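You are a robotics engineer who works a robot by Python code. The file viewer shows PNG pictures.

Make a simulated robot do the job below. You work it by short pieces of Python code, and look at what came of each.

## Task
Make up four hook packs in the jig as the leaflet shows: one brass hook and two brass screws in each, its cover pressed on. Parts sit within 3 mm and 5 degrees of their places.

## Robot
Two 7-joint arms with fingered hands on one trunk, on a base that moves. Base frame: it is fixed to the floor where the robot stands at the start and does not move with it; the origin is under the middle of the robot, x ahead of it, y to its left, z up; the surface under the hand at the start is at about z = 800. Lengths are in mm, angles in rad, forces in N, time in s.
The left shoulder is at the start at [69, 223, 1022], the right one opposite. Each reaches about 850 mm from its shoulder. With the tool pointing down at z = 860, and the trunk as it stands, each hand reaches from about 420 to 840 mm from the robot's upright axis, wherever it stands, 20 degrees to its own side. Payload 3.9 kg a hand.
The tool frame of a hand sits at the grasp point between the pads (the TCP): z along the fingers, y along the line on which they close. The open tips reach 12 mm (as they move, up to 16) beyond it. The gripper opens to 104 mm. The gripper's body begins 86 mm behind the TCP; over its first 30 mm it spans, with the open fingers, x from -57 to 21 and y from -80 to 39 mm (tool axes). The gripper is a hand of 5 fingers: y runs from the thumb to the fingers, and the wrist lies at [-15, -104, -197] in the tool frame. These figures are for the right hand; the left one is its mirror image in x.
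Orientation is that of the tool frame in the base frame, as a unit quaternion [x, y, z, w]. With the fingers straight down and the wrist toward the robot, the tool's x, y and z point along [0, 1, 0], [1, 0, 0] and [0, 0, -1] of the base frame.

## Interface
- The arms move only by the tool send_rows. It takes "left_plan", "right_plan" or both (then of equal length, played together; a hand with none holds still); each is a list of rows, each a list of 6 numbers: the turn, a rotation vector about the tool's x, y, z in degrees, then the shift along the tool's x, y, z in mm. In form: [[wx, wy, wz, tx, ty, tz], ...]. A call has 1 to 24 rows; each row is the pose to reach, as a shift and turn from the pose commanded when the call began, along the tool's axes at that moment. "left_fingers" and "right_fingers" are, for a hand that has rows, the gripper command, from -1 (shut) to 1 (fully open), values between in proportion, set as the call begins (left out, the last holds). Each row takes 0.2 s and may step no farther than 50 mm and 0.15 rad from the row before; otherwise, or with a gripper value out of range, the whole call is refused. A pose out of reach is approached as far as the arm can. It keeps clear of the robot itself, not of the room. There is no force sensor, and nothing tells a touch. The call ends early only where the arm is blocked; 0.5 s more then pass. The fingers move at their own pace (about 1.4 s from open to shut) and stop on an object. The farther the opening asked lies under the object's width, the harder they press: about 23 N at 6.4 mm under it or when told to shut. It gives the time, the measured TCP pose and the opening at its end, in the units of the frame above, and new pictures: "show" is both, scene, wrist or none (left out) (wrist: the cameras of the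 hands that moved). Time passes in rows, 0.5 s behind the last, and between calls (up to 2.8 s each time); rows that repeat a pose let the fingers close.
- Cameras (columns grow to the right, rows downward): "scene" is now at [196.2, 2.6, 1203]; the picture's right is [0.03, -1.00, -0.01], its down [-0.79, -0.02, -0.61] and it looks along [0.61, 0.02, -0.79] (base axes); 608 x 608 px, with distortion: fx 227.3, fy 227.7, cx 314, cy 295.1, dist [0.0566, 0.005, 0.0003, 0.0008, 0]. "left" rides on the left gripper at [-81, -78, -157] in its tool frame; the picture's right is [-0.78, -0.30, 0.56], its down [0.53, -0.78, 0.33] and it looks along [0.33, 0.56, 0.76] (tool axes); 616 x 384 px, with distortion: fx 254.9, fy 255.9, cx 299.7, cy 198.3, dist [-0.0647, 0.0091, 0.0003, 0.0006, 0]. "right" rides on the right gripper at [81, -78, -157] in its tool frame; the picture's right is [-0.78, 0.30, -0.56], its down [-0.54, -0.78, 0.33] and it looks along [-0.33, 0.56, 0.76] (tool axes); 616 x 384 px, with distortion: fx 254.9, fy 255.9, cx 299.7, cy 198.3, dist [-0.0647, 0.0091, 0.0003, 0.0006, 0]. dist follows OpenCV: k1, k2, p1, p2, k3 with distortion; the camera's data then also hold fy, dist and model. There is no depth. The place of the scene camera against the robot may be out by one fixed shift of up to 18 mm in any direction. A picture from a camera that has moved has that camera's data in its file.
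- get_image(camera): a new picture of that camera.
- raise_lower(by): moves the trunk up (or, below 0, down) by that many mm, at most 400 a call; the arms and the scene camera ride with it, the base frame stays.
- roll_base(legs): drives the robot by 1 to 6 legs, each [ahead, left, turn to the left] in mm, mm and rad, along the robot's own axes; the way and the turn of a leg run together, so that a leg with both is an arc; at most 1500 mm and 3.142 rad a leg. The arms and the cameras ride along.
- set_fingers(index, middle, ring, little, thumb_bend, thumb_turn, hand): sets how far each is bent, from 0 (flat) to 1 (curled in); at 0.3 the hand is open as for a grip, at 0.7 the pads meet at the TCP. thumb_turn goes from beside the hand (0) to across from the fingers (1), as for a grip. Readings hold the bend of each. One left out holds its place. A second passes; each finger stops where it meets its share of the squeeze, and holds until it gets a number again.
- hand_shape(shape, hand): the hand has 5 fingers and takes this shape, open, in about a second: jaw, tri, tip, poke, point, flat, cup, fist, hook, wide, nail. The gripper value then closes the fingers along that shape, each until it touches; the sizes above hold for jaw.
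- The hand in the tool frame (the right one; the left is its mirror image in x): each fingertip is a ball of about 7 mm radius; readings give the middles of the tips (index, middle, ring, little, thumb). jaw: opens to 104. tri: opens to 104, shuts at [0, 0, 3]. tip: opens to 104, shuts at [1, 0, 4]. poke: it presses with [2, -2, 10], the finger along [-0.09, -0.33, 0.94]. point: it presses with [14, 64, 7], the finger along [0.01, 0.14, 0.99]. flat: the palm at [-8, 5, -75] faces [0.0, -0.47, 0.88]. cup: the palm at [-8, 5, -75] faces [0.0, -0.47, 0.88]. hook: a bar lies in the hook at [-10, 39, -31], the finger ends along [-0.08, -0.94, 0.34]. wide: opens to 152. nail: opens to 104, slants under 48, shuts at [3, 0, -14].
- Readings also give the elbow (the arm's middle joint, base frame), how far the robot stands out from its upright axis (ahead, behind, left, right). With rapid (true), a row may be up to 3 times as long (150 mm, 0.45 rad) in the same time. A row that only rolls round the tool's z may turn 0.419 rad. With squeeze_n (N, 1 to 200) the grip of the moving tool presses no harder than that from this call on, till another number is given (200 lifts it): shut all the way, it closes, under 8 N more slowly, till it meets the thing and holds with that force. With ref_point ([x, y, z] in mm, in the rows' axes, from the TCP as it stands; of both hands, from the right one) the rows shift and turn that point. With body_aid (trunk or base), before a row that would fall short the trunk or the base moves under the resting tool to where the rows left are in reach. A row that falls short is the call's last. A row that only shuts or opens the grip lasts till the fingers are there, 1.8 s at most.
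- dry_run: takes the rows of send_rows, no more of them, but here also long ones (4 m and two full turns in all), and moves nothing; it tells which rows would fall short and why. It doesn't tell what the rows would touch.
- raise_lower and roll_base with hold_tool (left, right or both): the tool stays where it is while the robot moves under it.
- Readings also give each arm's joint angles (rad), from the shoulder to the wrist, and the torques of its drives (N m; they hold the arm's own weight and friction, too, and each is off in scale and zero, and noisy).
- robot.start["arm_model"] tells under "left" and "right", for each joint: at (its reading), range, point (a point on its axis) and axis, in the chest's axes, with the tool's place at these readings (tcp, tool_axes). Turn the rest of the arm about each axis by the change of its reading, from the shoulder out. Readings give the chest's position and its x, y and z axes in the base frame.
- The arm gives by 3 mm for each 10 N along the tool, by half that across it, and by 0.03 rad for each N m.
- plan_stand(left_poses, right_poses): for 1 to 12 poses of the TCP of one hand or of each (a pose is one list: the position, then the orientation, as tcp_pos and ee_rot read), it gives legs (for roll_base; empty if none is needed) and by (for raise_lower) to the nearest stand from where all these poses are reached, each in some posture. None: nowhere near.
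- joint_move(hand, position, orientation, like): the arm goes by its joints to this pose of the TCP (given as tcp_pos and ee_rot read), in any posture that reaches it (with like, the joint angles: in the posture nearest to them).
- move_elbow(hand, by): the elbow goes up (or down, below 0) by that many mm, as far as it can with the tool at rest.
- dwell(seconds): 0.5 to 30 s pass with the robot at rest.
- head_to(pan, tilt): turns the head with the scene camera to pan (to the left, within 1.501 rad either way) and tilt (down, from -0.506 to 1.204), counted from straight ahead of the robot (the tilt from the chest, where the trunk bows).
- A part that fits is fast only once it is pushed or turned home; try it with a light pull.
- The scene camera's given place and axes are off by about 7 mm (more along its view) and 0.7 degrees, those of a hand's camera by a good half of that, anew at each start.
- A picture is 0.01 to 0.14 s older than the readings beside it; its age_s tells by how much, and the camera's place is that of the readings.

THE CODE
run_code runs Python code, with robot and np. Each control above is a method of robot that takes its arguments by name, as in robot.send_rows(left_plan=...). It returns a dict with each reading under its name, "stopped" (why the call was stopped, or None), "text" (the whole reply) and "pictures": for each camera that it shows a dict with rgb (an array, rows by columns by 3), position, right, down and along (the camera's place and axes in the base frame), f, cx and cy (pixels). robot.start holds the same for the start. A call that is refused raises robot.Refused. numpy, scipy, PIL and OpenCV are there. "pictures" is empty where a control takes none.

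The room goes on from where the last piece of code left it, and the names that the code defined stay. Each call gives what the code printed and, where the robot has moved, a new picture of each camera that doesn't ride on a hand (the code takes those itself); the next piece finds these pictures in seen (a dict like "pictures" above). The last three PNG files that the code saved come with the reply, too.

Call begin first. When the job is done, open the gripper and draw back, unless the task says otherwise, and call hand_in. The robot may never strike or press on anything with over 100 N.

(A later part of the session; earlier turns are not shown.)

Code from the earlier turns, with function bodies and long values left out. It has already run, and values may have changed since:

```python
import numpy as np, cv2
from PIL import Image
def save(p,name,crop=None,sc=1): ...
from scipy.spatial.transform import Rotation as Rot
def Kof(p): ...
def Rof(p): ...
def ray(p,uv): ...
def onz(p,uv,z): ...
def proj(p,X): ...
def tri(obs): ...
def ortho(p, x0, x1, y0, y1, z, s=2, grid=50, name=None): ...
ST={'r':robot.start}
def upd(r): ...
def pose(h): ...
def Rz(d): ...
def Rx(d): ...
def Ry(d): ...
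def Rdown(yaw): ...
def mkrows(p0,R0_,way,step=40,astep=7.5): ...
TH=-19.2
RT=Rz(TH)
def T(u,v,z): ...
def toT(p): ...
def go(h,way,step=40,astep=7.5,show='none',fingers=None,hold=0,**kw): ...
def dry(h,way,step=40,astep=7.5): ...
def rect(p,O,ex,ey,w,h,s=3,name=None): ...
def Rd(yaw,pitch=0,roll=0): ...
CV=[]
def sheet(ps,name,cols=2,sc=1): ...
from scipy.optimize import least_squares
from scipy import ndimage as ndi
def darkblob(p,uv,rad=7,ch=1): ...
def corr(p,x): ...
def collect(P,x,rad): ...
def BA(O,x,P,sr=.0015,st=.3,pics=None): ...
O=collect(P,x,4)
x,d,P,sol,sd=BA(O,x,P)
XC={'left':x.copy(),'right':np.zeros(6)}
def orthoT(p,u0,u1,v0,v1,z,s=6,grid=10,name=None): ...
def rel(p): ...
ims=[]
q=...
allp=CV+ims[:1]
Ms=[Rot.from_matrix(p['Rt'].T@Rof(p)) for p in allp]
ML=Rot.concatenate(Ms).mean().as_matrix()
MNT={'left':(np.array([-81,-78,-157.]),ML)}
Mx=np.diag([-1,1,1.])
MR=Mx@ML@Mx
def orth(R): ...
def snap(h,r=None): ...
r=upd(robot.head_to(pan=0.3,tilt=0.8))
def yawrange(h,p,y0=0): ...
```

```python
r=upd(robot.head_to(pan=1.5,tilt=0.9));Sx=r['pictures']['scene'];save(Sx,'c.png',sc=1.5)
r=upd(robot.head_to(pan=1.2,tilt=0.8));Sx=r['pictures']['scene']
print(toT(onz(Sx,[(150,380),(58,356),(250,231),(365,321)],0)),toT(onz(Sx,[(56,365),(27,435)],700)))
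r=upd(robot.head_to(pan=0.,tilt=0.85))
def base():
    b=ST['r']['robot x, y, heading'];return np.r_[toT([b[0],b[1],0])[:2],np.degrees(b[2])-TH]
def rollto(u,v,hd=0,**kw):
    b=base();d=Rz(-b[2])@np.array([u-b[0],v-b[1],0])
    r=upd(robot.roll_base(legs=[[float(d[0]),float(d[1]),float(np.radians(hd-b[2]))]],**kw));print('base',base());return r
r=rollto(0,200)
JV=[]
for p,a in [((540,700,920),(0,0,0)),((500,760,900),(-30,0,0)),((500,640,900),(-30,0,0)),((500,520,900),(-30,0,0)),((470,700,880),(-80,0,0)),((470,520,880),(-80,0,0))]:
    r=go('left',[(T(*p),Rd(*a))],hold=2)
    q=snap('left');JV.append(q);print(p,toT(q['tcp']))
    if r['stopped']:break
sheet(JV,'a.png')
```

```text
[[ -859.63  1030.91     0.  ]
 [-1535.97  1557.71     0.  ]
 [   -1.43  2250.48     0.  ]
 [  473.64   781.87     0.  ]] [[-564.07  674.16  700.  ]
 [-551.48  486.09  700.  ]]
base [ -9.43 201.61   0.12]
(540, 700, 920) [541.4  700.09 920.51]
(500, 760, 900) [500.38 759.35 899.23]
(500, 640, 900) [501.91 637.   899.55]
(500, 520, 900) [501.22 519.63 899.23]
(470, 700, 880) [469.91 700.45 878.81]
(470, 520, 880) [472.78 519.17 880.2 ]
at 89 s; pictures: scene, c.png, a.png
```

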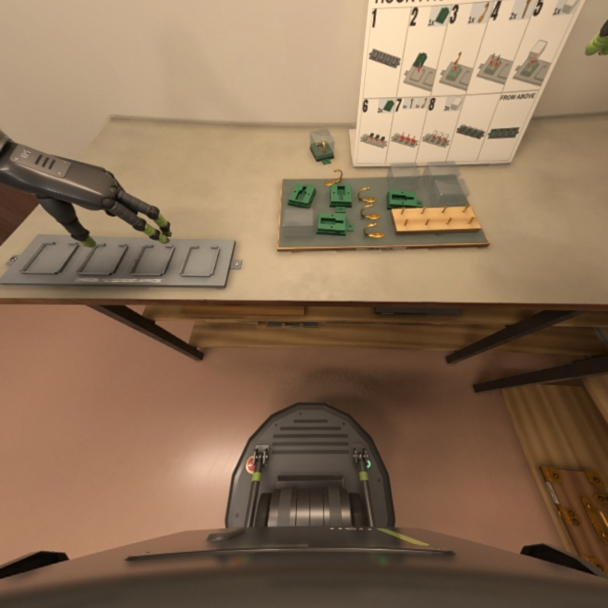

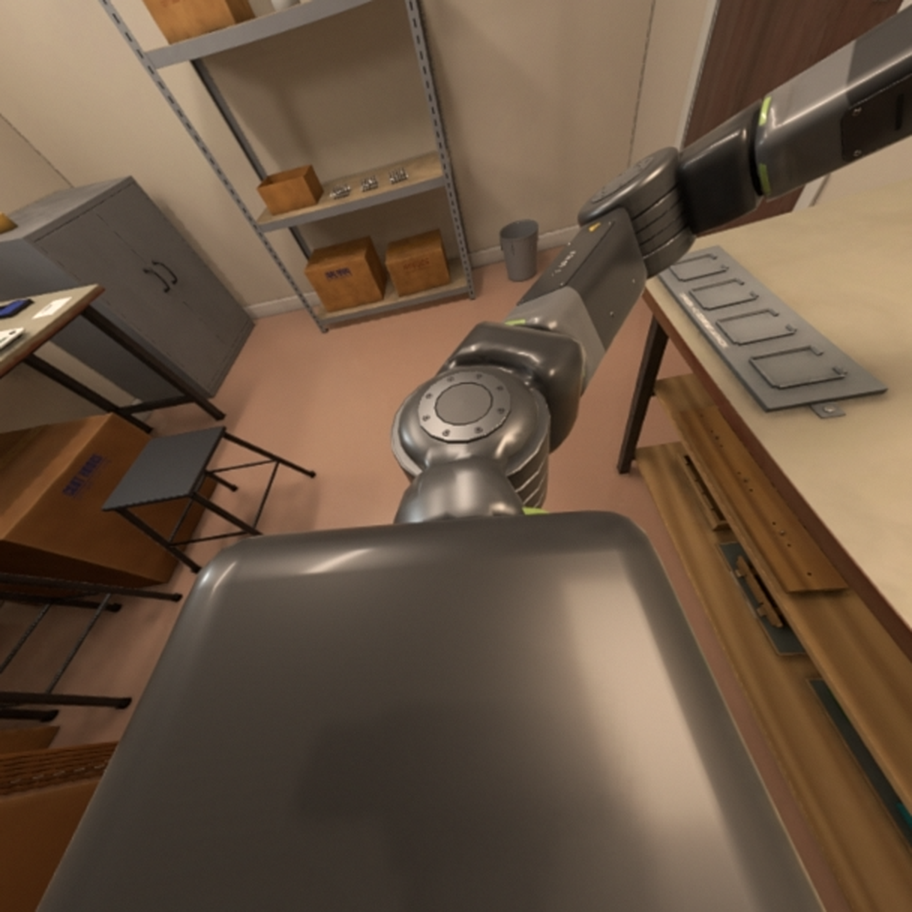

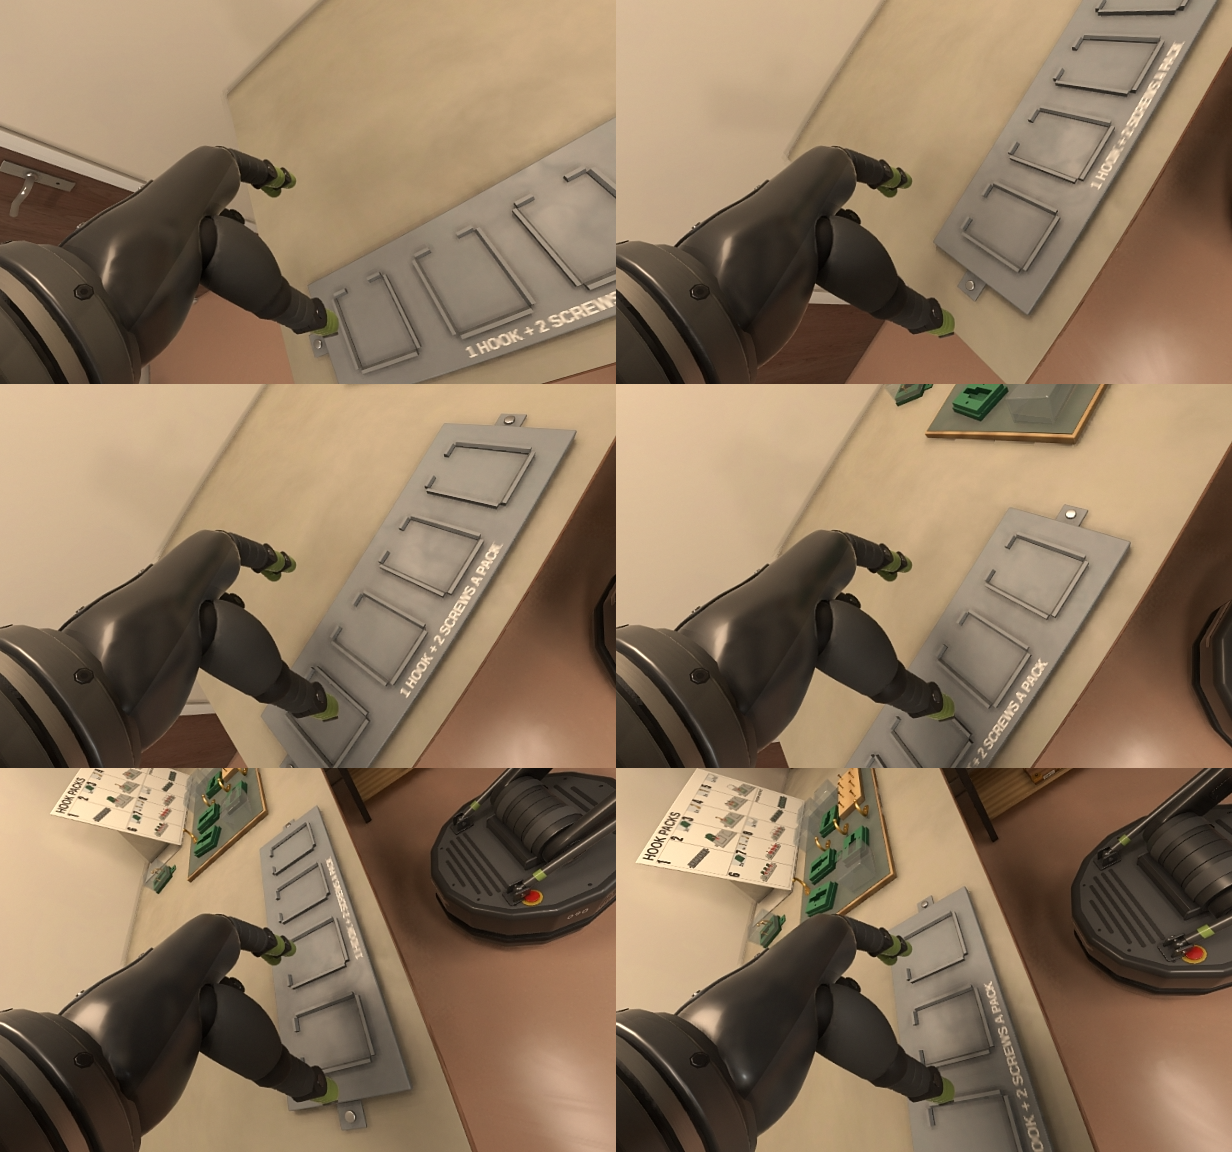

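```python
def gray(im): return im.astype(np.float32).mean(2)
def sweep(ps,box,zs,s=3):
    out=[]
    for z in zs:
        g=[gray(orthoT(p,*box,z,s,0)) for p in ps]
        g=[a-cv2.GaussianBlur(a,(0,0),4*s) for a in g]
        g=[(a-a.mean())/a.std() for a in g]
        out.append(np.mean([(g[i]*g[j]).mean() for i in range(len(g)) for j in range(i)]))
    return np.array(out)
zs=np.arange(798,822,.5)
o=sweep([JV[0],JV[1],JV[2],JV[4]],(418,438,570,650),zs);print(zs[o.argmax()],o.max())
o=sweep([JV[2],JV[3],JV[5]],(418,438,500,600),zs);print(zs[o.argmax()],o.max())
zj=zs[o.argmax()]
orthoT(JV[1],410,550,570,790,zj,6,10,'a.png');orthoT(JV[0],410,550,570,790,zj,6,10,'b.png');orthoT(JV[3],410,550,350,570,zj,6,10,'c.png');
```

```text
811.5 0.5402197
808.0 0.94373375
at 89 s; pictures: a.png, b.png, c.png
```

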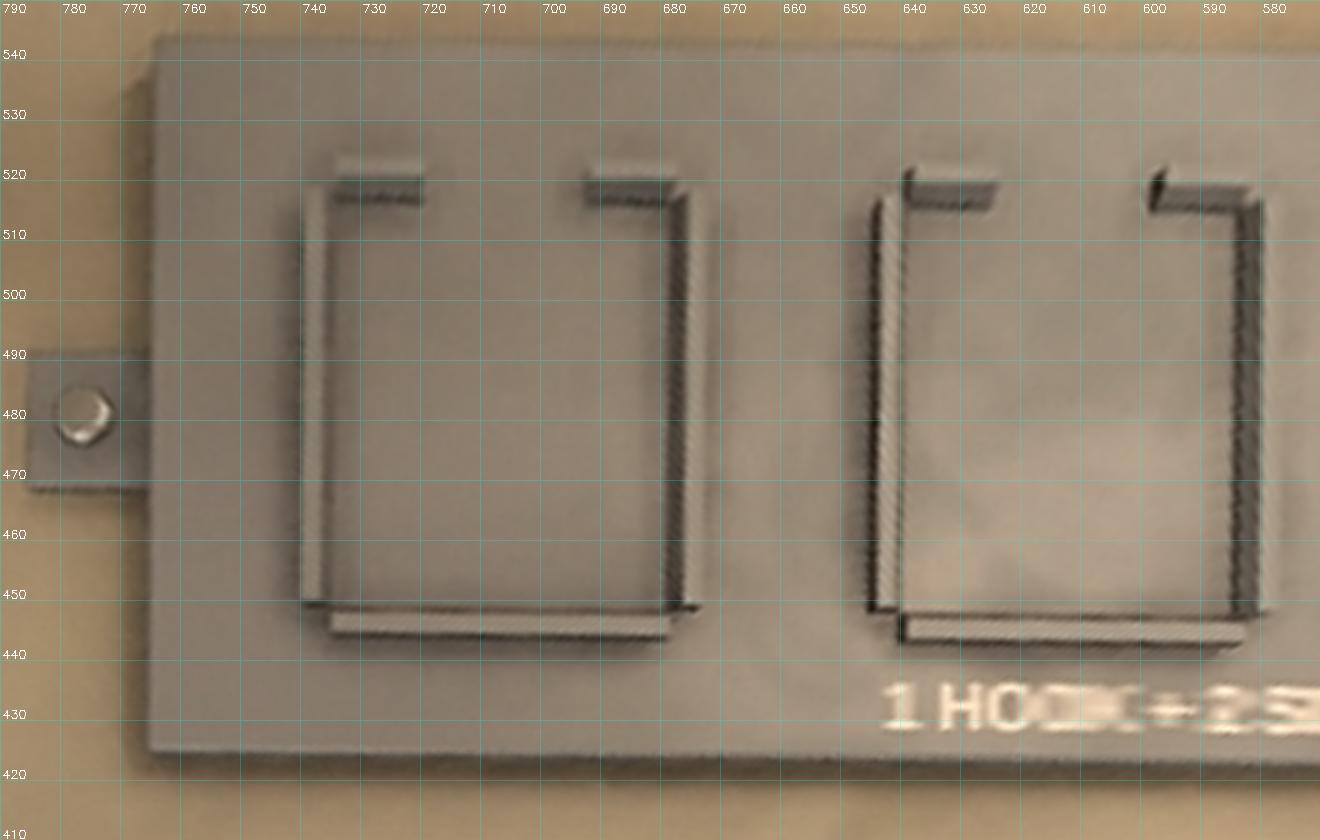

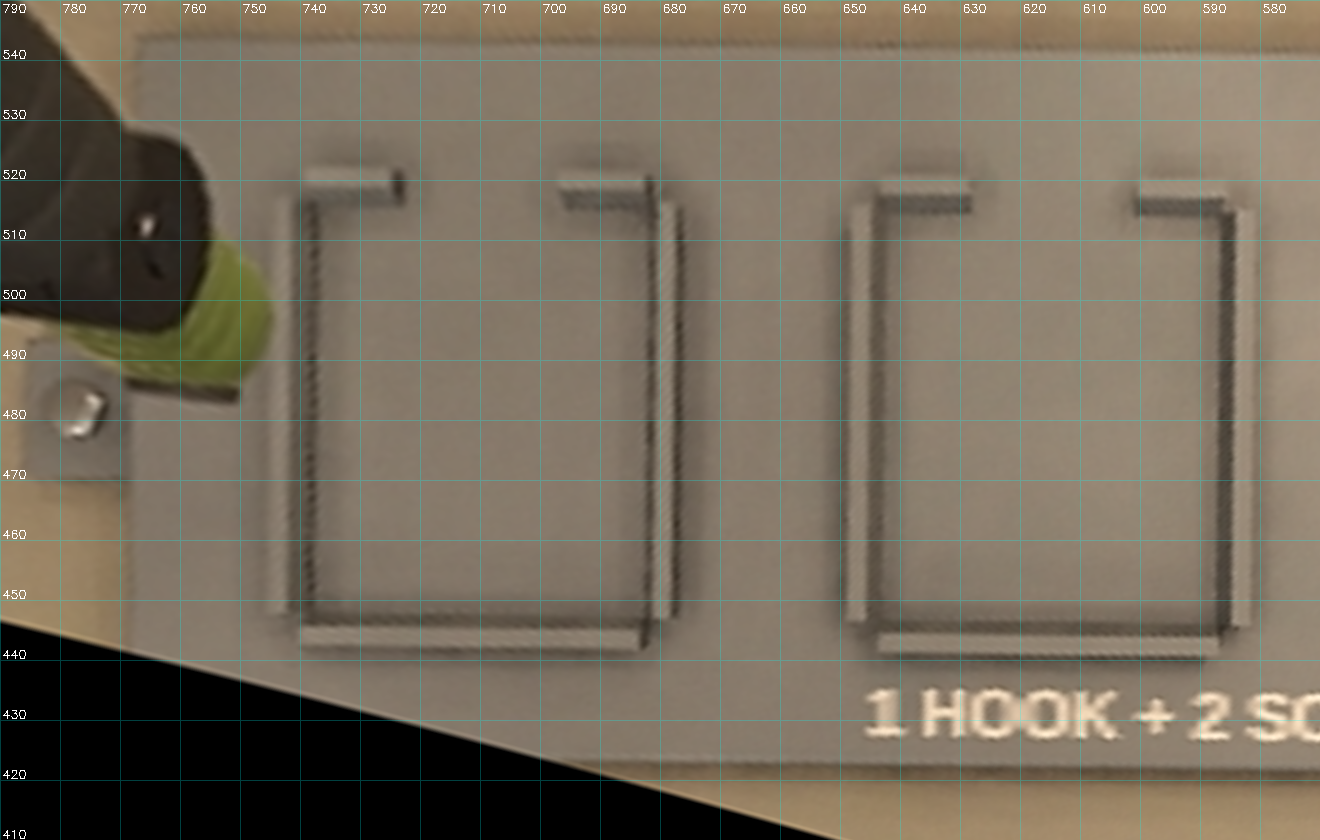

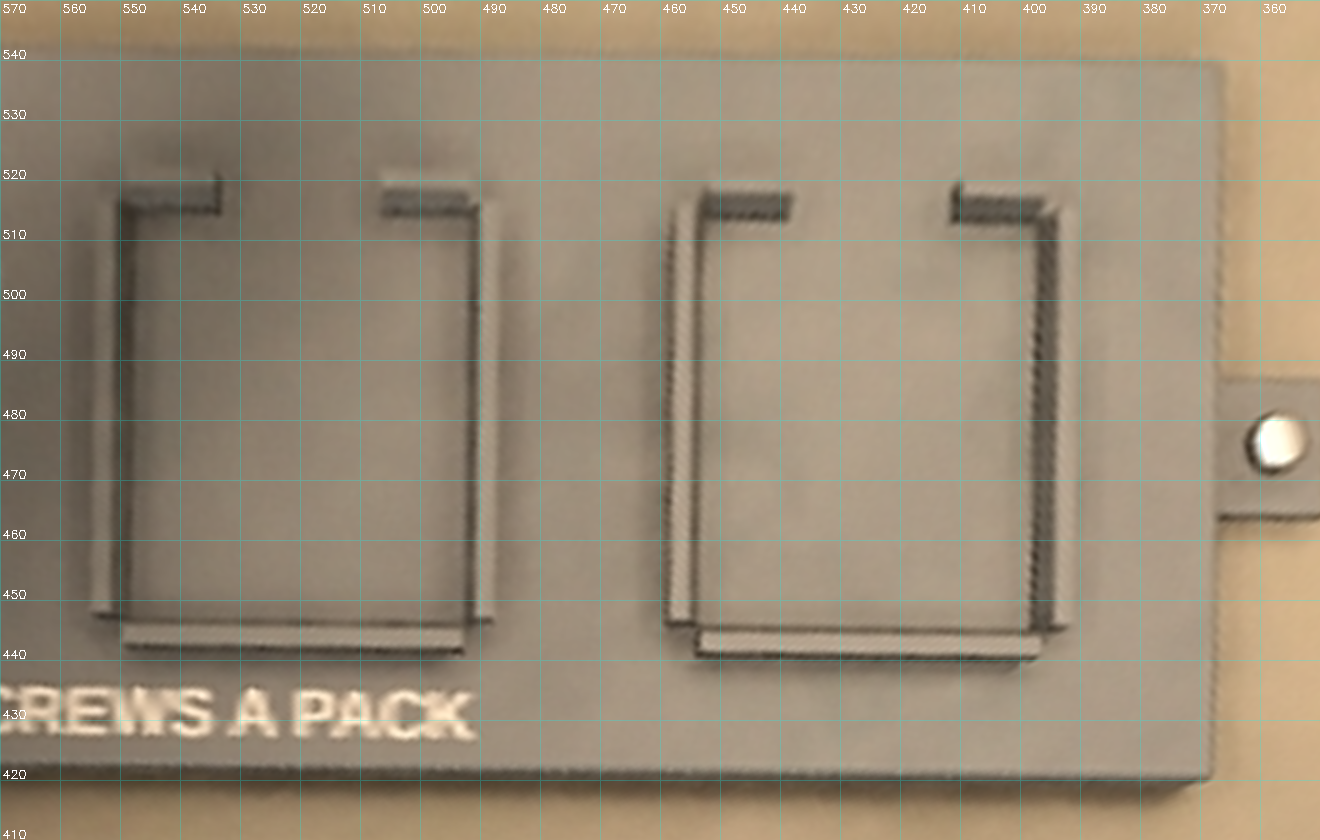

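```python
def shiftof(a,b,box,z,s=5,m=8):
    ga=gray(orthoT(a,*box,z,s,0));gb=gray(orthoT(b,box[0]-m,box[1]+m,box[2]-m,box[3]+m,z,s,0))
    c=cv2.matchTemplate(gb,ga,cv2.TM_CCOEFF_NORMED);_,mx,_,l=cv2.minMaxLoc(c)
    return np.array([-(l[1]/s-m),-(l[0]/s-m),mx])
for k in (0,1,4): print(k,shiftof(JV[2],JV[k],(424,439,590,648),808),toT(JV[k]['position']))
for k in (3,5): print(k,shiftof(JV[2],JV[k],(424,439,500,590),808),toT(JV[k]['position']))
for p,a in [((540,700,920),(0,0,0)),((500,760,900),(-30,0,0)),((540,700,920),(0,0,0))]:
    r=go('left',[(T(*p),Rd(*a))],hold=2)
    q=snap('left');JV.append(q);print(p,toT(q['tcp']),shiftof(JV[2],q,(424,439,590,648),808),q['age_s'])
    upd(robot.dwell(seconds=1.5));q=snap('left');JV.append(q);print(p,toT(q['tcp']),shiftof(JV[2],q,(424,439,590,648),808),base())
```

```text
0 [-1.4   0.4   0.98] [ 460.59  616.01 1075.44]
1 [-0.2  -2.4   0.91] [ 387.55  727.14 1053.62]
4 [-1.4  -1.    0.85] [ 373.5   766.56 1033.53]
3 [-0.   -0.    0.93] [ 388.85  486.81 1053.83]
5 [0.2 0.2 0.9] [ 375.83  584.71 1034.83]
(540, 700, 920) [539.97 702.36 919.04] [-0.2   0.4   0.98] 0.03
(540, 700, 920) [539.91 702.29 919.03] [-0.2   0.4   0.98] [ -9.52 201.58   0.12]
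(500, 760, 900) [501.31 760.29 899.27] [-0.4  -0.8   0.91] 0.037
(500, 760, 900) [501.36 760.18 899.27] [-0.4  -0.8   0.91] [ -9.52 201.58   0.12]
(540, 700, 920) [537.04 699.72 920.96] [-1.    0.2   0.98] 0.035
(540, 700, 920) [536.99 699.65 921.07] [-1.    0.2   0.98] [ -9.52 201.58   0.12]
at 108 s; pictures: scene
```

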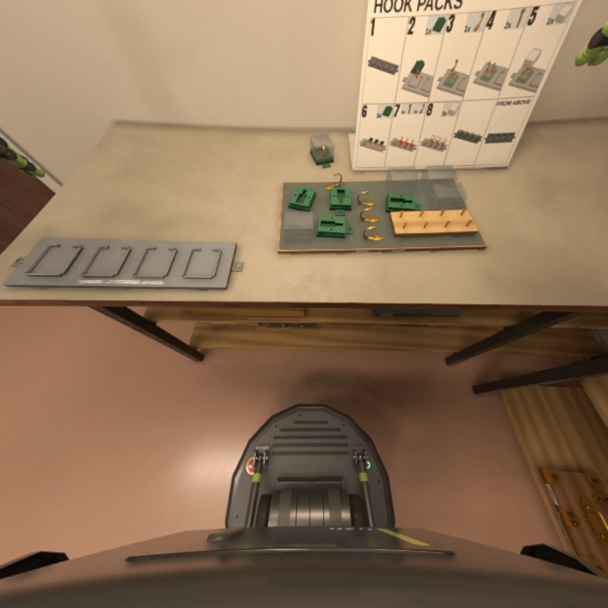

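```python
CQ=[corr(p,x+d[i]) for i,p in enumerate(CV)]
def crops(ps,X,half,sc,name,cols=4,marks=None,color=(255,0,0)):
    out=[]
    for k,p in enumerate(ps):
        c=proj(p,X)[0];u0,v0=int(c[0])-half,int(c[1])-half
        im=Image.fromarray(p['rgb']).crop((u0,v0,u0+2*half,v0+2*half)).resize((2*half*sc,2*half*sc),Image.BICUBIC)
        im=np.array(im)
        if marks is not None:
            for m in marks:
                uv=(proj(p,m)-[u0,v0]+.5)*sc-.5
                if len(uv)==1: cv2.circle(im,tuple(np.round(uv[0]).astype(int)),2,color,-1)
                else: cv2.polylines(im,[np.round(uv*16).astype(np.int32)],False,color,1,cv2.LINE_AA,4)
        cv2.putText(im,f'{k}: {u0},{v0}',(3,14),0,.5,(255,255,255),1)
        out.append(im)
    sheet(out,name,cols)
zs=np.arange(800,830,.5)
o=sweep([CQ[i] for i in (0,1,3,5,6,8,9)],(564,580,104,116),zs,5);print('tab',zs[o.argmax()],o.max())
o=sweep([CQ[i] for i in (1,2,4,5,6,7,10)],(545,570,35,60),zs,5);print('hook plate',zs[o.argmax()],o.max())
crops([CQ[i] for i in (1,2,4,6,7,8)],T(577,150,820),56,4,'a.png',3)
crops([CQ[i] for i in (0,1,2,3,4,5,6,7,8,9,10)],T(615,55,820),32,5,'b.png',4)
orthoT(CQ[1],510,780,-190,280,812,2.8,20,'c.png');
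```

```text
tab 815.0 0.8539489
hook plate 812.5 0.33298174
at 108 s; pictures: a.png, b.png, c.png
```

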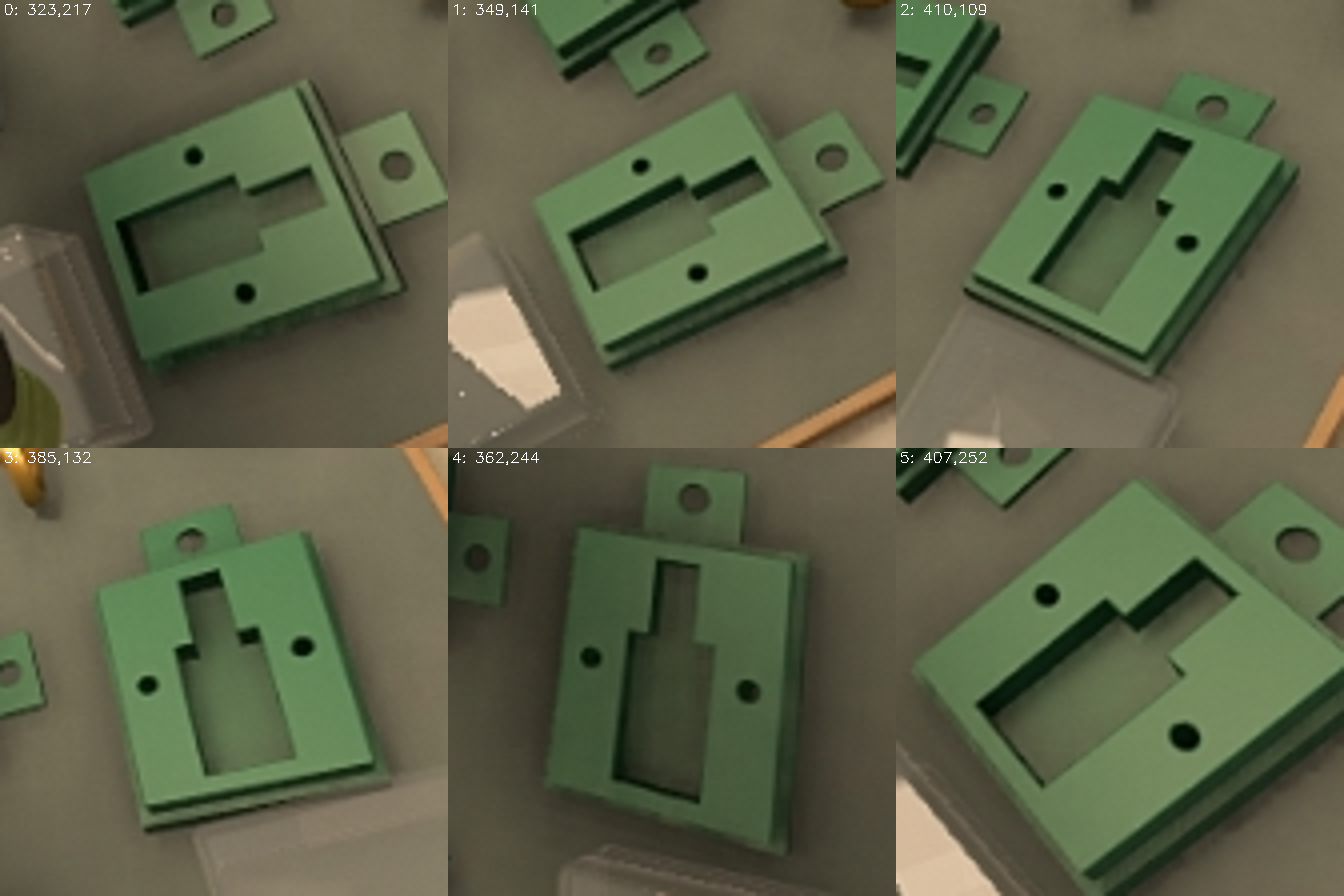

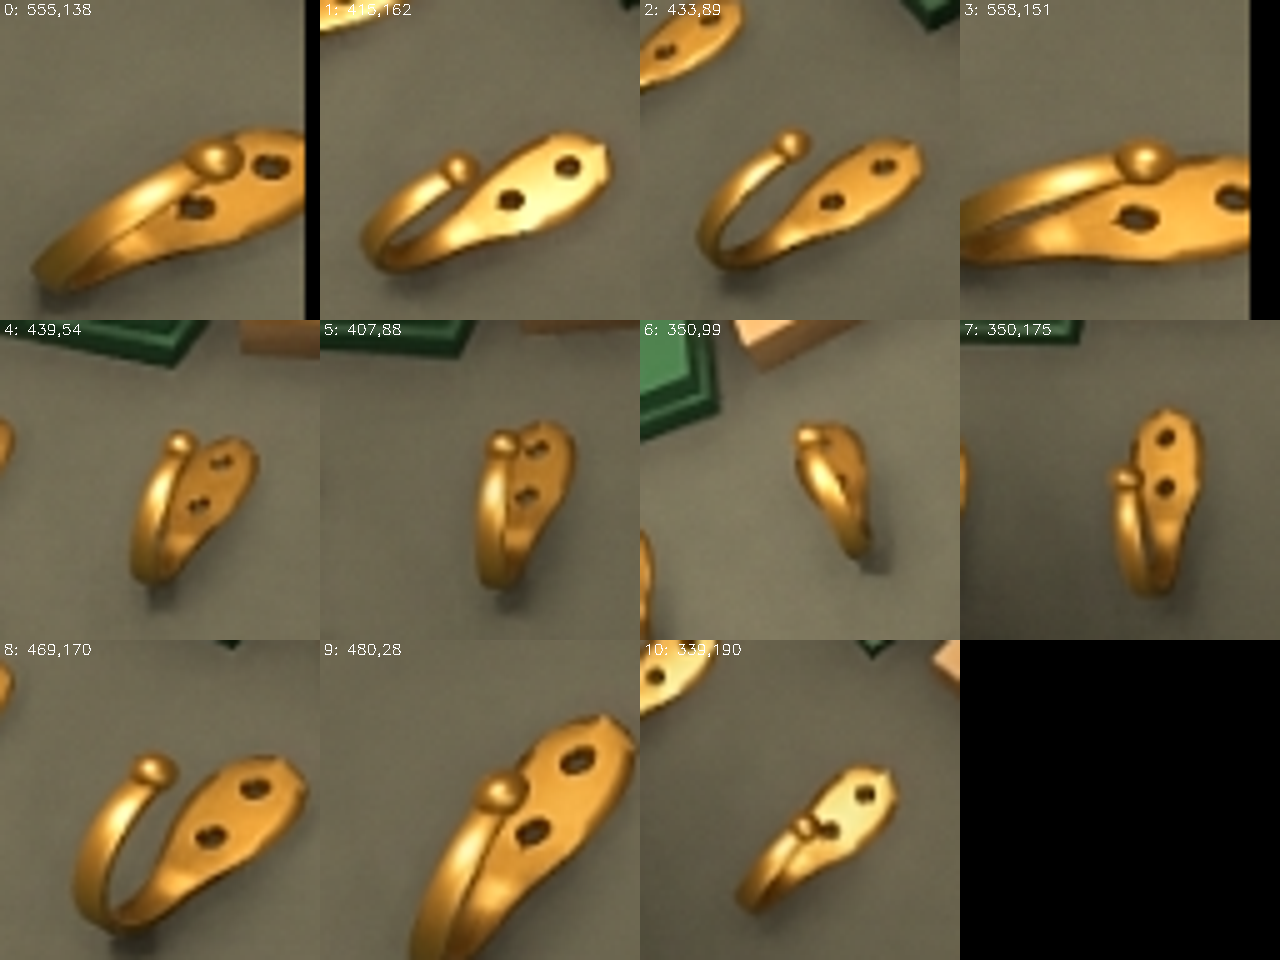

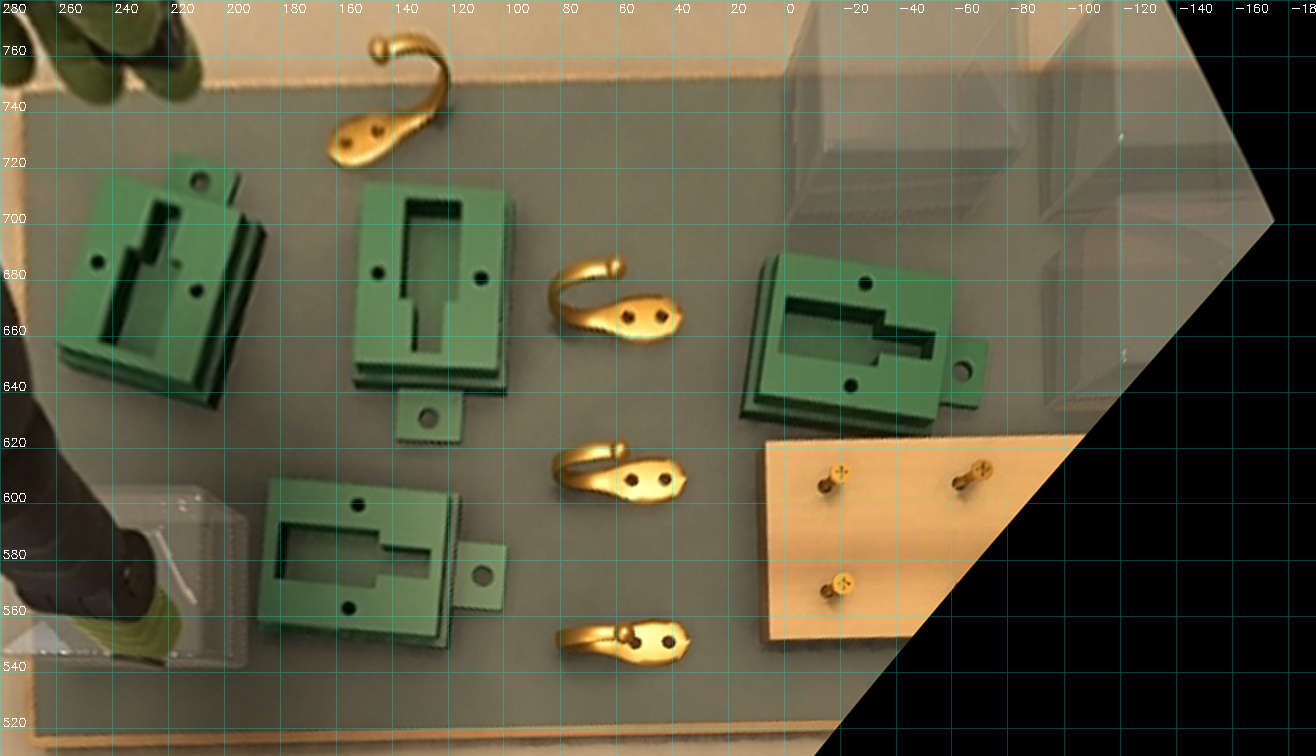

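```python
def rectl(a0,a1,b0,b1,z): return np.array([[a0,b0,z],[a1,b0,z],[a1,b1,z],[a0,b1,z],[a0,b0,z]],float)
def circ(a,b,z,r,n=24): t=np.linspace(0,2*np.pi,n+1);return np.c_[a+r*np.cos(t),b+r*np.sin(t),np.full(n+1,z)]
def dens(L,st=4):
    o=[]
    for p,q in zip(L[:-1],L[1:]):
        n=max(1,int(np.linalg.norm(q-p)/st));o+= [p+(q-p)*k/n for k in range(n)]
    return np.array(o+[L[-1]])
def traymodel(fa=32.5,fb=26.5,fz=-8,bz=-18):
    pk=np.array([[-25.7,-9.8,0],[8,-9.8,0],[8,-5.2,0],[25.7,-5.2,0],[25.7,5.2,0],[8,5.2,0],[8,9.8,0],[-25.7,9.8,0],[-25.7,-9.8,0]])
    return [rectl(-30,30,-24,24,0),pk,circ(0,17.4,0,2.5),circ(0,-17.4,0,2.5),rectl(-fa,fa,-fb,fb,fz),rectl(-fa,fa,-fb,fb,bz)]
def place(model,c,yaw,R=None):
    R=Rz(TH+yaw) if R is None else R
    return [dens(m)@R.T+c for m in model]
crops([CQ[i] for i in (1,2,4,6,7,8)],T(577,150,820),48,5,'a.png',3,place(traymodel(),T(577.4,150.1,827.9),-95.0))
# triangulate flange corners by hand-picked pixels
def px(k,x,y,org,sc=4): return (org[0]+(x+.5)/sc-.5,org[1]+(y+.5)/sc-.5)
c0=T(577.4,150.1,827.9);Rc=Rz(TH-95)
for nm,ob in [('flange top near-right',[(CQ[1],px(0,401,287,(323,217))),(CQ[2],px(0,846-448,255,(349,141))),(CQ[7],px(0,808-448,555-448,(362,244)))]),
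              ('flange bottom near-right',[(CQ[1],px(0,402,293,(323,217))),(CQ[2],px(0,846-448,268,(349,141)))]),
              ('flange top left far',[(CQ[4],px(0,965-896,287,(410,109))),(CQ[6],px(0,144,828-448,(385,132)))])]:
    X,e=tri(ob);print(nm,(X-c0)@Rc,e)
```

```text
flange top near-right [ 32.65 -26.4   -9.76] [array([0.2, 0.2]), array([-0.3,  0.1]), array([-0.1, -0.2])]
flange bottom near-right [ 31.53 -27.06 -16.64] [array([0.3, 0.1]), array([-0.3, -0.1])]
flange top left far [-32.09  26.86 -10.97] [array([-0.1,  0.2]), array([-0.1, -0.3])]
at 108 s; pictures: a.png
```

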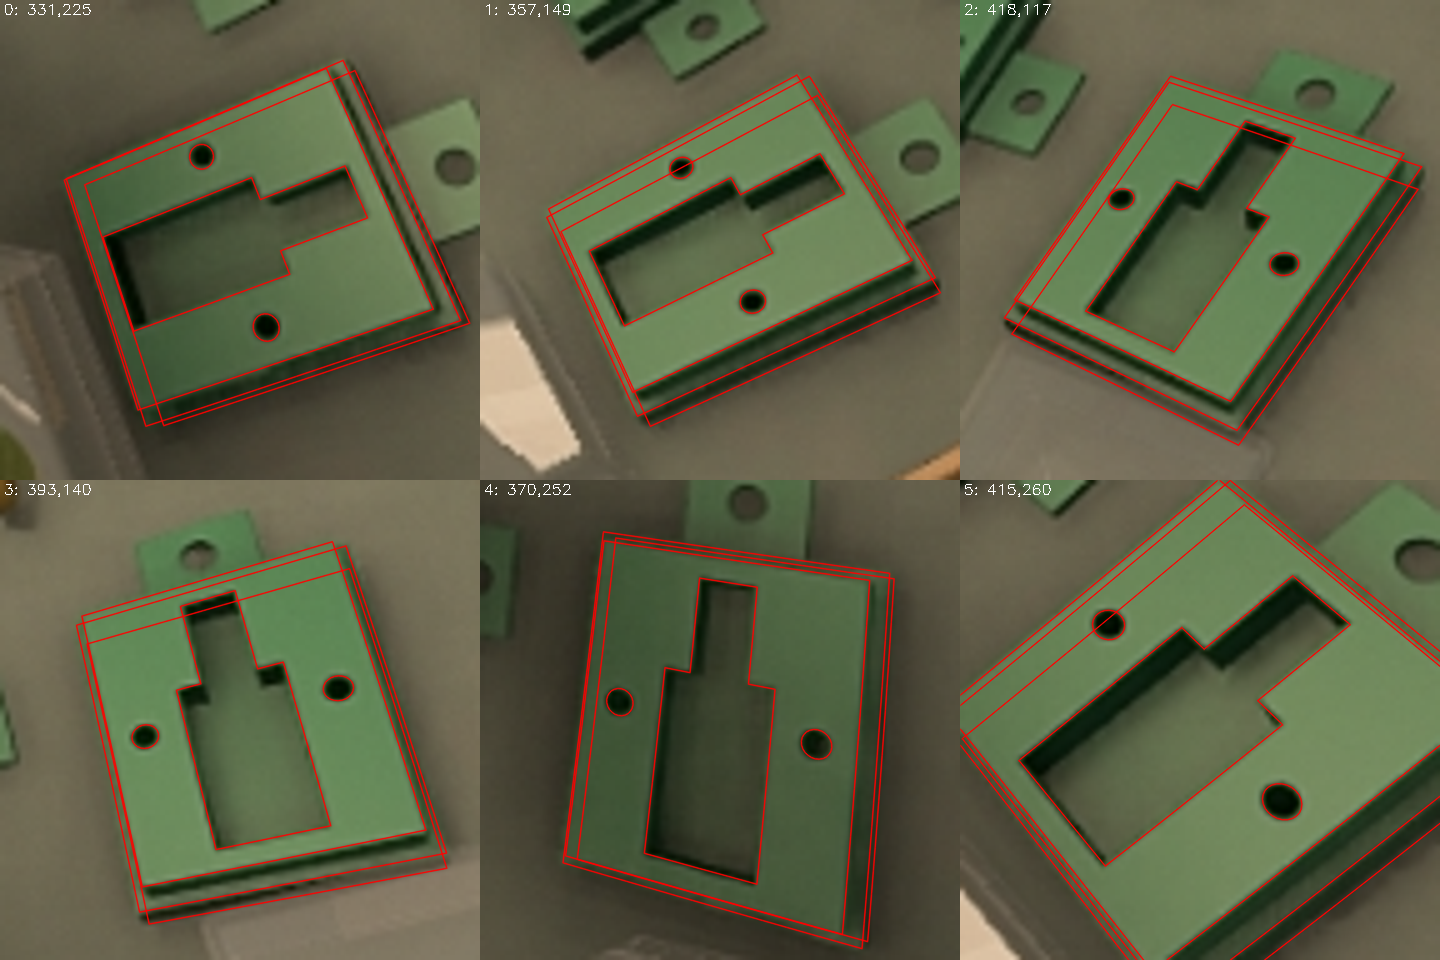

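```python
TRAY=traymodel(32.5,26.5,-10,-18)
def samples(polys,st=2.0,margin=1.2):
    # polys: list of (polyline, sign) ; sign +1: bright on the left of the travel direction (seen from above)
    P=[];Tn=[];Sg=[]
    for L,sg in polys:
        for p,q in zip(L[:-1],L[1:]):
            l=np.linalg.norm(q-p);t=(q-p)/l
            ss=[l/2] if l<2*margin+st else np.linspace(margin,l-margin,int((l-2*margin)/st)+1)
            for s_ in ss: P.append(p+t*s_);Tn.append(t);Sg.append(sg)
    return np.array(P),np.array(Tn),np.array(Sg)
TS=samples([(TRAY[0],1),(TRAY[1],-1),(circ(0,17.4,0,2.45,12),-1),(circ(0,-17.4,0,2.45,12),-1)])
def ftray(p):
    im=p['rgb'].astype(np.float32);return im[...,1]-.5*im[...,0]
def edgefit(p,S,c,R,feat,dof='xyyaw',rads=(5,3,2,1.5),mask=None,thr=3,prior=None):
    Pm,Tm,Sg=S;F=cv2.GaussianBlur(feat,(0,0),.6)
    c=np.array(c,float);R=np.array(R,float)
    for rad in rads:
        W=Pm@R.T+c;uv=proj(p,W)
        left=np.cross([0,0,1.],Tm)@R.T
        tg=proj(p,W+.5*Tm@R.T)-uv;tg/=np.linalg.norm(tg,axis=1)[:,None]
        n=np.c_[-tg[:,1],tg[:,0]];n*=np.sign(((proj(p,W+.5*left)-uv)*n).sum(1))[:,None]
        ss=np.arange(-rad-.5,rad+.51,.25)
        pts=uv[:,None]+ss[None,:,None]*n[:,None]
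        val=ndi.map_coordinates(F,[pts[...,1],pts[...,0]],order=3,mode='nearest')
        g=(val[:,4:]-val[:,:-4]);sm=ss[2:-2]
        g=np.where(Sg[:,None]==0,np.abs(g),g*Sg[:,None])
        k=(g*np.exp(-.5*(sm/(rad*.8))**2)).argmax(1)
        for _ in range(4):
            kk=np.clip(k,1,len(sm)-2);I=np.arange(len(k))
            k=kk+np.stack([g[I,kk-1],g[I,kk],g[I,kk+1]],1).argmax(1)-1
        ok=(k>0)&(k<len(sm)-1);kk=np.clip(k,1,len(sm)-2)
        a,b,cc=g[I,kk-1],g[I,kk],g[I,kk+1]
        off=sm[kk]+.25*np.clip(.5*(a-cc)/np.minimum(a-2*b+cc,-1e-6),-1,1)
        ok&=(b>thr)&(uv[:,0]>3)&(uv[:,0]<F.shape[1]-4)&(uv[:,1]>3)&(uv[:,1]<F.shape[0]-4)
        if mask is not None:
            ui=np.clip(np.round(uv).astype(int),0,[F.shape[1]-1,F.shape[0]-1]);ok&=~mask[ui[:,1],ui[:,0]]
        tgt=uv+off[:,None]*n;w=np.minimum(1,b/15)[ok]
        def ap(z):
            if dof=='xyyaw': return c+[z[0],z[1],0],Rz(z[2])@R
            if dof=='xyzyaw': return c+z[:3],Rz(z[3])@R
            if dof=='xy': return c+[z[0],z[1],0],R
            return c+z[:3],Rot.from_rotvec(z[3:],degrees=True).as_matrix()@R
        def res(z):
            c2,R2=ap(z);return ((proj(p,Pm[ok]@R2.T+c2)-tgt[ok])*n[ok]).sum(1)*w
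        nz={'xy':2,'xyyaw':3,'xyzyaw':4,'6':6}[dof]
        s_=least_squares(res,np.zeros(nz),loss='cauchy',f_scale=max(.25,rad*.15))
        c,R=ap(s_.x)
    return c,R,(int(ok.sum()),int((np.abs(s_.fun)<.4).sum()),round(float(np.median(np.abs(s_.fun))),2))
def ypr(R):
    Q=RT.T@R;return np.degrees([np.arctan2(Q[1,0],Q[0,0]),-np.arcsin(Q[2,0]),np.arctan2(Q[2,1],Q[2,2])])
TR0={'A':((671.8,219.3),-16.4),'B':((672,124.3),176.8),'C':((577.4,150.1),-95),'D':((652.1,-19.9),-98.1)}
for k,(c,y) in TR0.items():
    for i in (1,2,6):
        c2,R2,st=edgefit(CQ[i],TS,T(*c,827.9),Rz(TH+y),ftray(CQ[i]),'6');print(k,i,toT(c2),ypr(R2),st)
org={1:(415,162),2:(433,89),4:(439,54),6:(350,99),7:(350,175),8:(469,170),9:(480,28),10:(339,190)}
def hp(k,x,y): return (CQ[k],px(0,x-320*(k%4),y-320*(k//4),org[k],5))
for nm,ob in [('ball',[hp(1,458,168),hp(2,792,145),hp(4,180,444),hp(7,1126,479),hp(8,154,770),hp(9,502,792),hp(10,806,828)]),
 ('hole near',[hp(1,511,200),hp(2,832,202),hp(4,199,505),hp(7,1166,487),hp(8,210,837),hp(9,532,831)]),
 ('hole end',[hp(1,567,166),hp(2,883,166),hp(4,221,462),hp(7,1166,437),hp(8,255,789),hp(9,577,760),hp(10,865,794)]),
 ('tip',[hp(1,604,146),hp(2,921,146),hp(8,288,760),hp(9,603,717),hp(10,888,772)])]:
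    X,e=tri(ob);print(nm,toT(X),np.abs(e).max())
def sideview(p,c,dirv,w=70,h=50,s=10,name=None):
    ex=np.array(dirv,float);O=c-ex*w/2+np.array([0,0,h-5.])
    im=rect(p,O,ex,np.array([0,0,-1.]),w,h,s)
    ov=im.copy()
    for a in range(0,w+1,5): cv2.line(ov,(a*s,0),(a*s,h*s),(0,255,255),1)
    for a in range(0,h+1,5): cv2.line(ov,(0,a*s),(w*s,a*s),(0,255,255),1)
    im=cv2.addWeighted(im,.8,ov,.2,0)
    for a in range(5,w,10): cv2.putText(im,str(int(a-w/2)),(a*s+2,12),0,.4,(255,255,255),1)
    for a in range(5,h,10): cv2.putText(im,str(int(c[2]+h-5-a)),(2,a*s-2),0,.4,(255,255,255),1)
    return im
sheet([sideview(CQ[i],T(607.6,60,810),T(0,-1,0)) for i in (2,8)],'a.png')
```

```text
A 1 [670.76 218.25 829.37] [-16.13   0.24   0.19] (194, 187, 0.09)
A 2 [670.33 218.86 829.38] [-16.33   0.02  -0.24] (194, 192, 0.08)
A 6 [670.83 219.66 830.23] [-16.64   0.09  -1.2 ] (190, 183, 0.11)
B 1 [672.12 124.29 827.62] [177.02   0.88  -0.19] (194, 191, 0.09)
B 2 [670.37 124.5  829.84] [177.17   0.18  -0.43] (194, 191, 0.06)
B 6 [671.63 124.98 829.19] [177.15   0.19  -0.06] (194, 192, 0.07)
C 1 [577.25 149.74 828.98] [-95.08  -0.11   0.32] (194, 192, 0.1)
C 2 [576.5  150.45 829.85] [-95.1    0.27  -0.37] (194, 175, 0.1)
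C 6 [577.39 150.95 829.57] [-95.22   0.07   0.1 ] (194, 187, 0.08)
D 1 [651.51 -19.45 828.84] [-98.21   0.27  -0.05] (194, 189, 0.07)
D 2 [650.19 -18.39 830.45] [-98.06   0.33  -0.14] (194, 187, 0.09)
D 6 [651.79 -18.93 829.01] [-98.49  -0.06  -0.4 ] (193, 178, 0.08)
ball [607.26  62.13 844.48] 0.4
hole near [607.82  54.6  814.01] 0.2
hole end [607.99  42.81 814.48] 0.3
tip [608.31  34.76 812.67] 0.8
at 108 s; pictures: a.png
```

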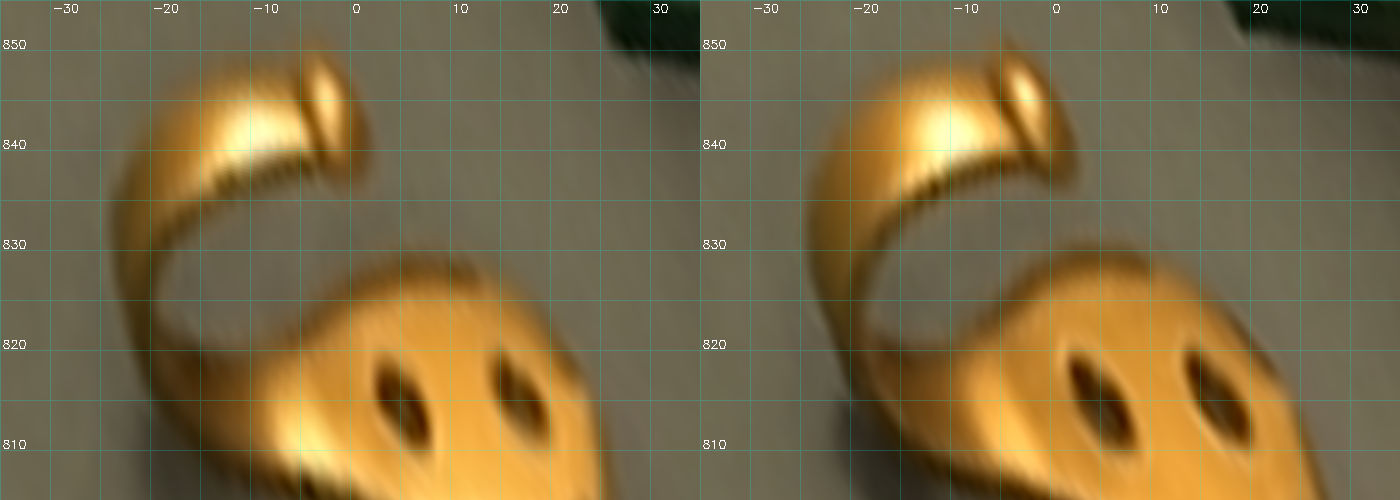

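```python
def mkTS(dm):
    L,W,p0,p1,p2,w1,w2,hb,hr,ha=dm
    pk=np.array([[p0,-w1,0],[p1,-w1,0],[p1,-w2,0],[p2,-w2,0],[p2,w2,0],[p1,w2,0],[p1,w1,0],[p0,w1,0],[p0,-w1,0]])
    return [(rectl(-L,L,-W,W,0),1),(pk,-1),(circ(ha,hb,0,hr,12),-1),(circ(ha,-hb,0,hr,12),-1)]
def edgeoff(p,S,c,R,feat,rad=1.5):
    Pm,Tm,Sg=S;F=cv2.GaussianBlur(feat,(0,0),.6)
    left=np.cross([0,0,1.],Tm);ss=np.arange(-rad,rad+.01,.05)
    W=(Pm[:,None]+ss[None,:,None]*left[:,None])@R.T+c
    uv=proj(p,W.reshape(-1,3)).reshape(len(Pm),-1,2)
    val=ndi.map_coordinates(F,[uv[...,1],uv[...,0]],order=3,mode='nearest')
    g=(val[:,8:]-val[:,:-8])*Sg[:,None]
    return Pm+ss[4:-4][g.argmax(1)][:,None]*left,g.max(1)
pts=[]
for k,(c,y) in TR0.items():
    for i in (1,2,3,4,5,6,8,9):
        uv=proj(CQ[i],T(*c,828))[0]
        if not(60<uv[0]<560 and 50<uv[1]<330): continue
        c2,R2,st=edgefit(CQ[i],TS,T(*c,827.9),Rz(TH+y),ftray(CQ[i]))
        pts.append(edgeoff(CQ[i],TS,c2,R2,ftray(CQ[i]))[0])
M=np.median(pts,0);Pm,Tm,_=TS
for nm,m,ax in [('L+',Pm[:,0]==30,0),('L-',Pm[:,0]==-30,0),('W+',Pm[:,1]==24,1),('W-',Pm[:,1]==-24,1),('p0',Pm[:,0]==-25.7,0),('p1',Pm[:,0]==8,0),('p2',Pm[:,0]==25.7,0),('w1',Pm[:,1]==9.8,1),('w1',Pm[:,1]==-9.8,1),('w2',Pm[:,1]==5.2,1),('w2',Pm[:,1]==-5.2,1)]:
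    print(nm,M[m,ax].mean().round(2),end='; ')
print(M[-24:-12].mean(0),M[-12:].mean(0),np.linalg.norm(M[-12:]-M[-12:].mean(0),axis=1).mean())
TS=(M*0+Pm,Tm,TS[2]);TSraw=TS
# smooth refined model
Pn=Pm.copy()
for val,ax in [(30,0),(-30,0),(24,1),(-24,1),(-25.7,0),(8,0),(25.7,0),(9.8,1),(-9.8,1),(5.2,1),(-5.2,1)]:
    m=Pm[:,ax]==val;m[-24:]=False;Pn[m,ax]=M[m,ax].mean()
Pn[-24:]=M[-24:];TS=(Pn,Tm,TS[2])

EST={}
def meas(h):
    return pose(h)
def sync(h): EST[h]=pose(h)
sync('left');sync('right')
LOG=[]
def send(h,way,step=40,astep=7.5,fingers=None,hold=1,K=.35,**kw):
    # way: absolute poses; rows are taken from the tracked commanded pose
    p0,R0_=EST[h]
    rows=mkrows(p0,R0_,way,step,astep)
    P_=[(p0+R0_@np.array(w[3:]),R0_@Rot.from_rotvec(w[:3],degrees=True).as_matrix()) for w in rows]
    P_+=[P_[-1]]*hold
    while P_:
        ch,P_=P_[:24],P_[24:]
        p0,R0_=EST[h]
        k={h+'_plan':[[float(a) for a in np.r_[Rot.from_matrix(R0_.T@R).as_rotvec(degrees=True),R0_.T@(p-p0)]] for p,R in ch]}
        if fingers is not None: k[h+'_fingers']=fingers
        r=upd(robot.send_rows(**k,**kw))
        EST[h]=ch[-1]
        pm,Rm=pose(h);e=pm-EST[h][0];ev=Rot.from_matrix(Rm@EST[h][1].T).as_rotvec()
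        if r['stopped'] or (K>0 and np.linalg.norm(e)>5):
            print('deviation',toT(e),np.degrees(ev),[l for l in r['text'].split('\n') if ':' not in l or 'short' in l]);sync(h)
            if r['stopped'] or P_: raise RuntimeError('move ended short')
    pm,Rm=pose(h);e=pm-EST[h][0];ev=Rot.from_matrix(Rm@EST[h][1].T).as_rotvec()
    ST['err']=toT(e),np.degrees(toT(ev))
    EST[h]=(EST[h][0]+K*e,Rot.from_rotvec(K*ev).as_matrix()@EST[h][1])
    return r
def mv(p,yaw=None,h='left',R=None,**kw):
    if R is None: R=EST[h][1] if yaw is None else Rd(yaw)
    return send(h,[(T(*p),R)],**kw)
def by(du=0,dv=0,dz=0,dyaw=0,h='left',K=0,**kw):
    p,R=EST[h];return send(h,[(p+T(du,dv,dz),Rz(dyaw)@R)],K=K,**kw)
def grip(mm=None,h='left',f=None,**kw):
    if f is None: f=mm/52-1
    return send(h,[EST[h]],fingers=float(f),hold=0,K=0,**kw)
def tips(h='left',q=None):
    p,R=(q['tcp'],q['Rt']) if q else EST[h]
    return toT(np.array(ST['r'][h+'_fingertips'])@R.T+p)
def rollto(u,v,hd=0,**kw):
    b=base();d=Rz(-b[2])@np.array([u-b[0],v-b[1],0])
    r=upd(robot.roll_base(legs=[[float(d[0]),float(d[1]),float(np.radians(hd-b[2]))]],**kw));print('base',base());sync('left');sync('right');return r
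def stat(h='left'):
    r=ST['r'];print('cmd',toT(EST[h][0]),'err',*ST['err'],'w',r[h+'_gripper_width'],'tips',[r[h+'_fingertips'][i] for i in (0,1,4)])
mv((600,400,930),-10);mv((671.8,219.3,880),-16.4,fingers=78/52-1);stat()
q=snap('left');c,R,st=edgefit(q,TS,T(671.8,219.3,827.9),Rz(TH-16.4),ftray(q));print(toT(c),ypr(R),st,toT(q['tcp']))
save(q,'a.png',sc=2)
```

```text
L+ 30.11; L- -30.16; W+ 24.15; W- -24.09; p0 -25.82; p1 8.19; p2 25.87; w1 9.76; w1 -9.73; w2 5.01; w2 -4.94; [ 0.03 17.44  0.  ] [  0.04 -17.36   0.  ] 2.1793900603358902
cmd [671.43 218.92 879.69] err [-1.06 -1.08 -0.9 ] [-0.16 -0.   -0.14] w 81.2 tips [[-7.8, 46.2, 5.3], [8.9, 45.8, 3.4], [-0.1, -46.9, 3.2]]
[670.46 218.61 827.9 ] [-16.22  -0.     0.  ] (183, 182, 0.06) [669.91 218.73 877.95]
at 114 s; pictures: scene, a.png
```

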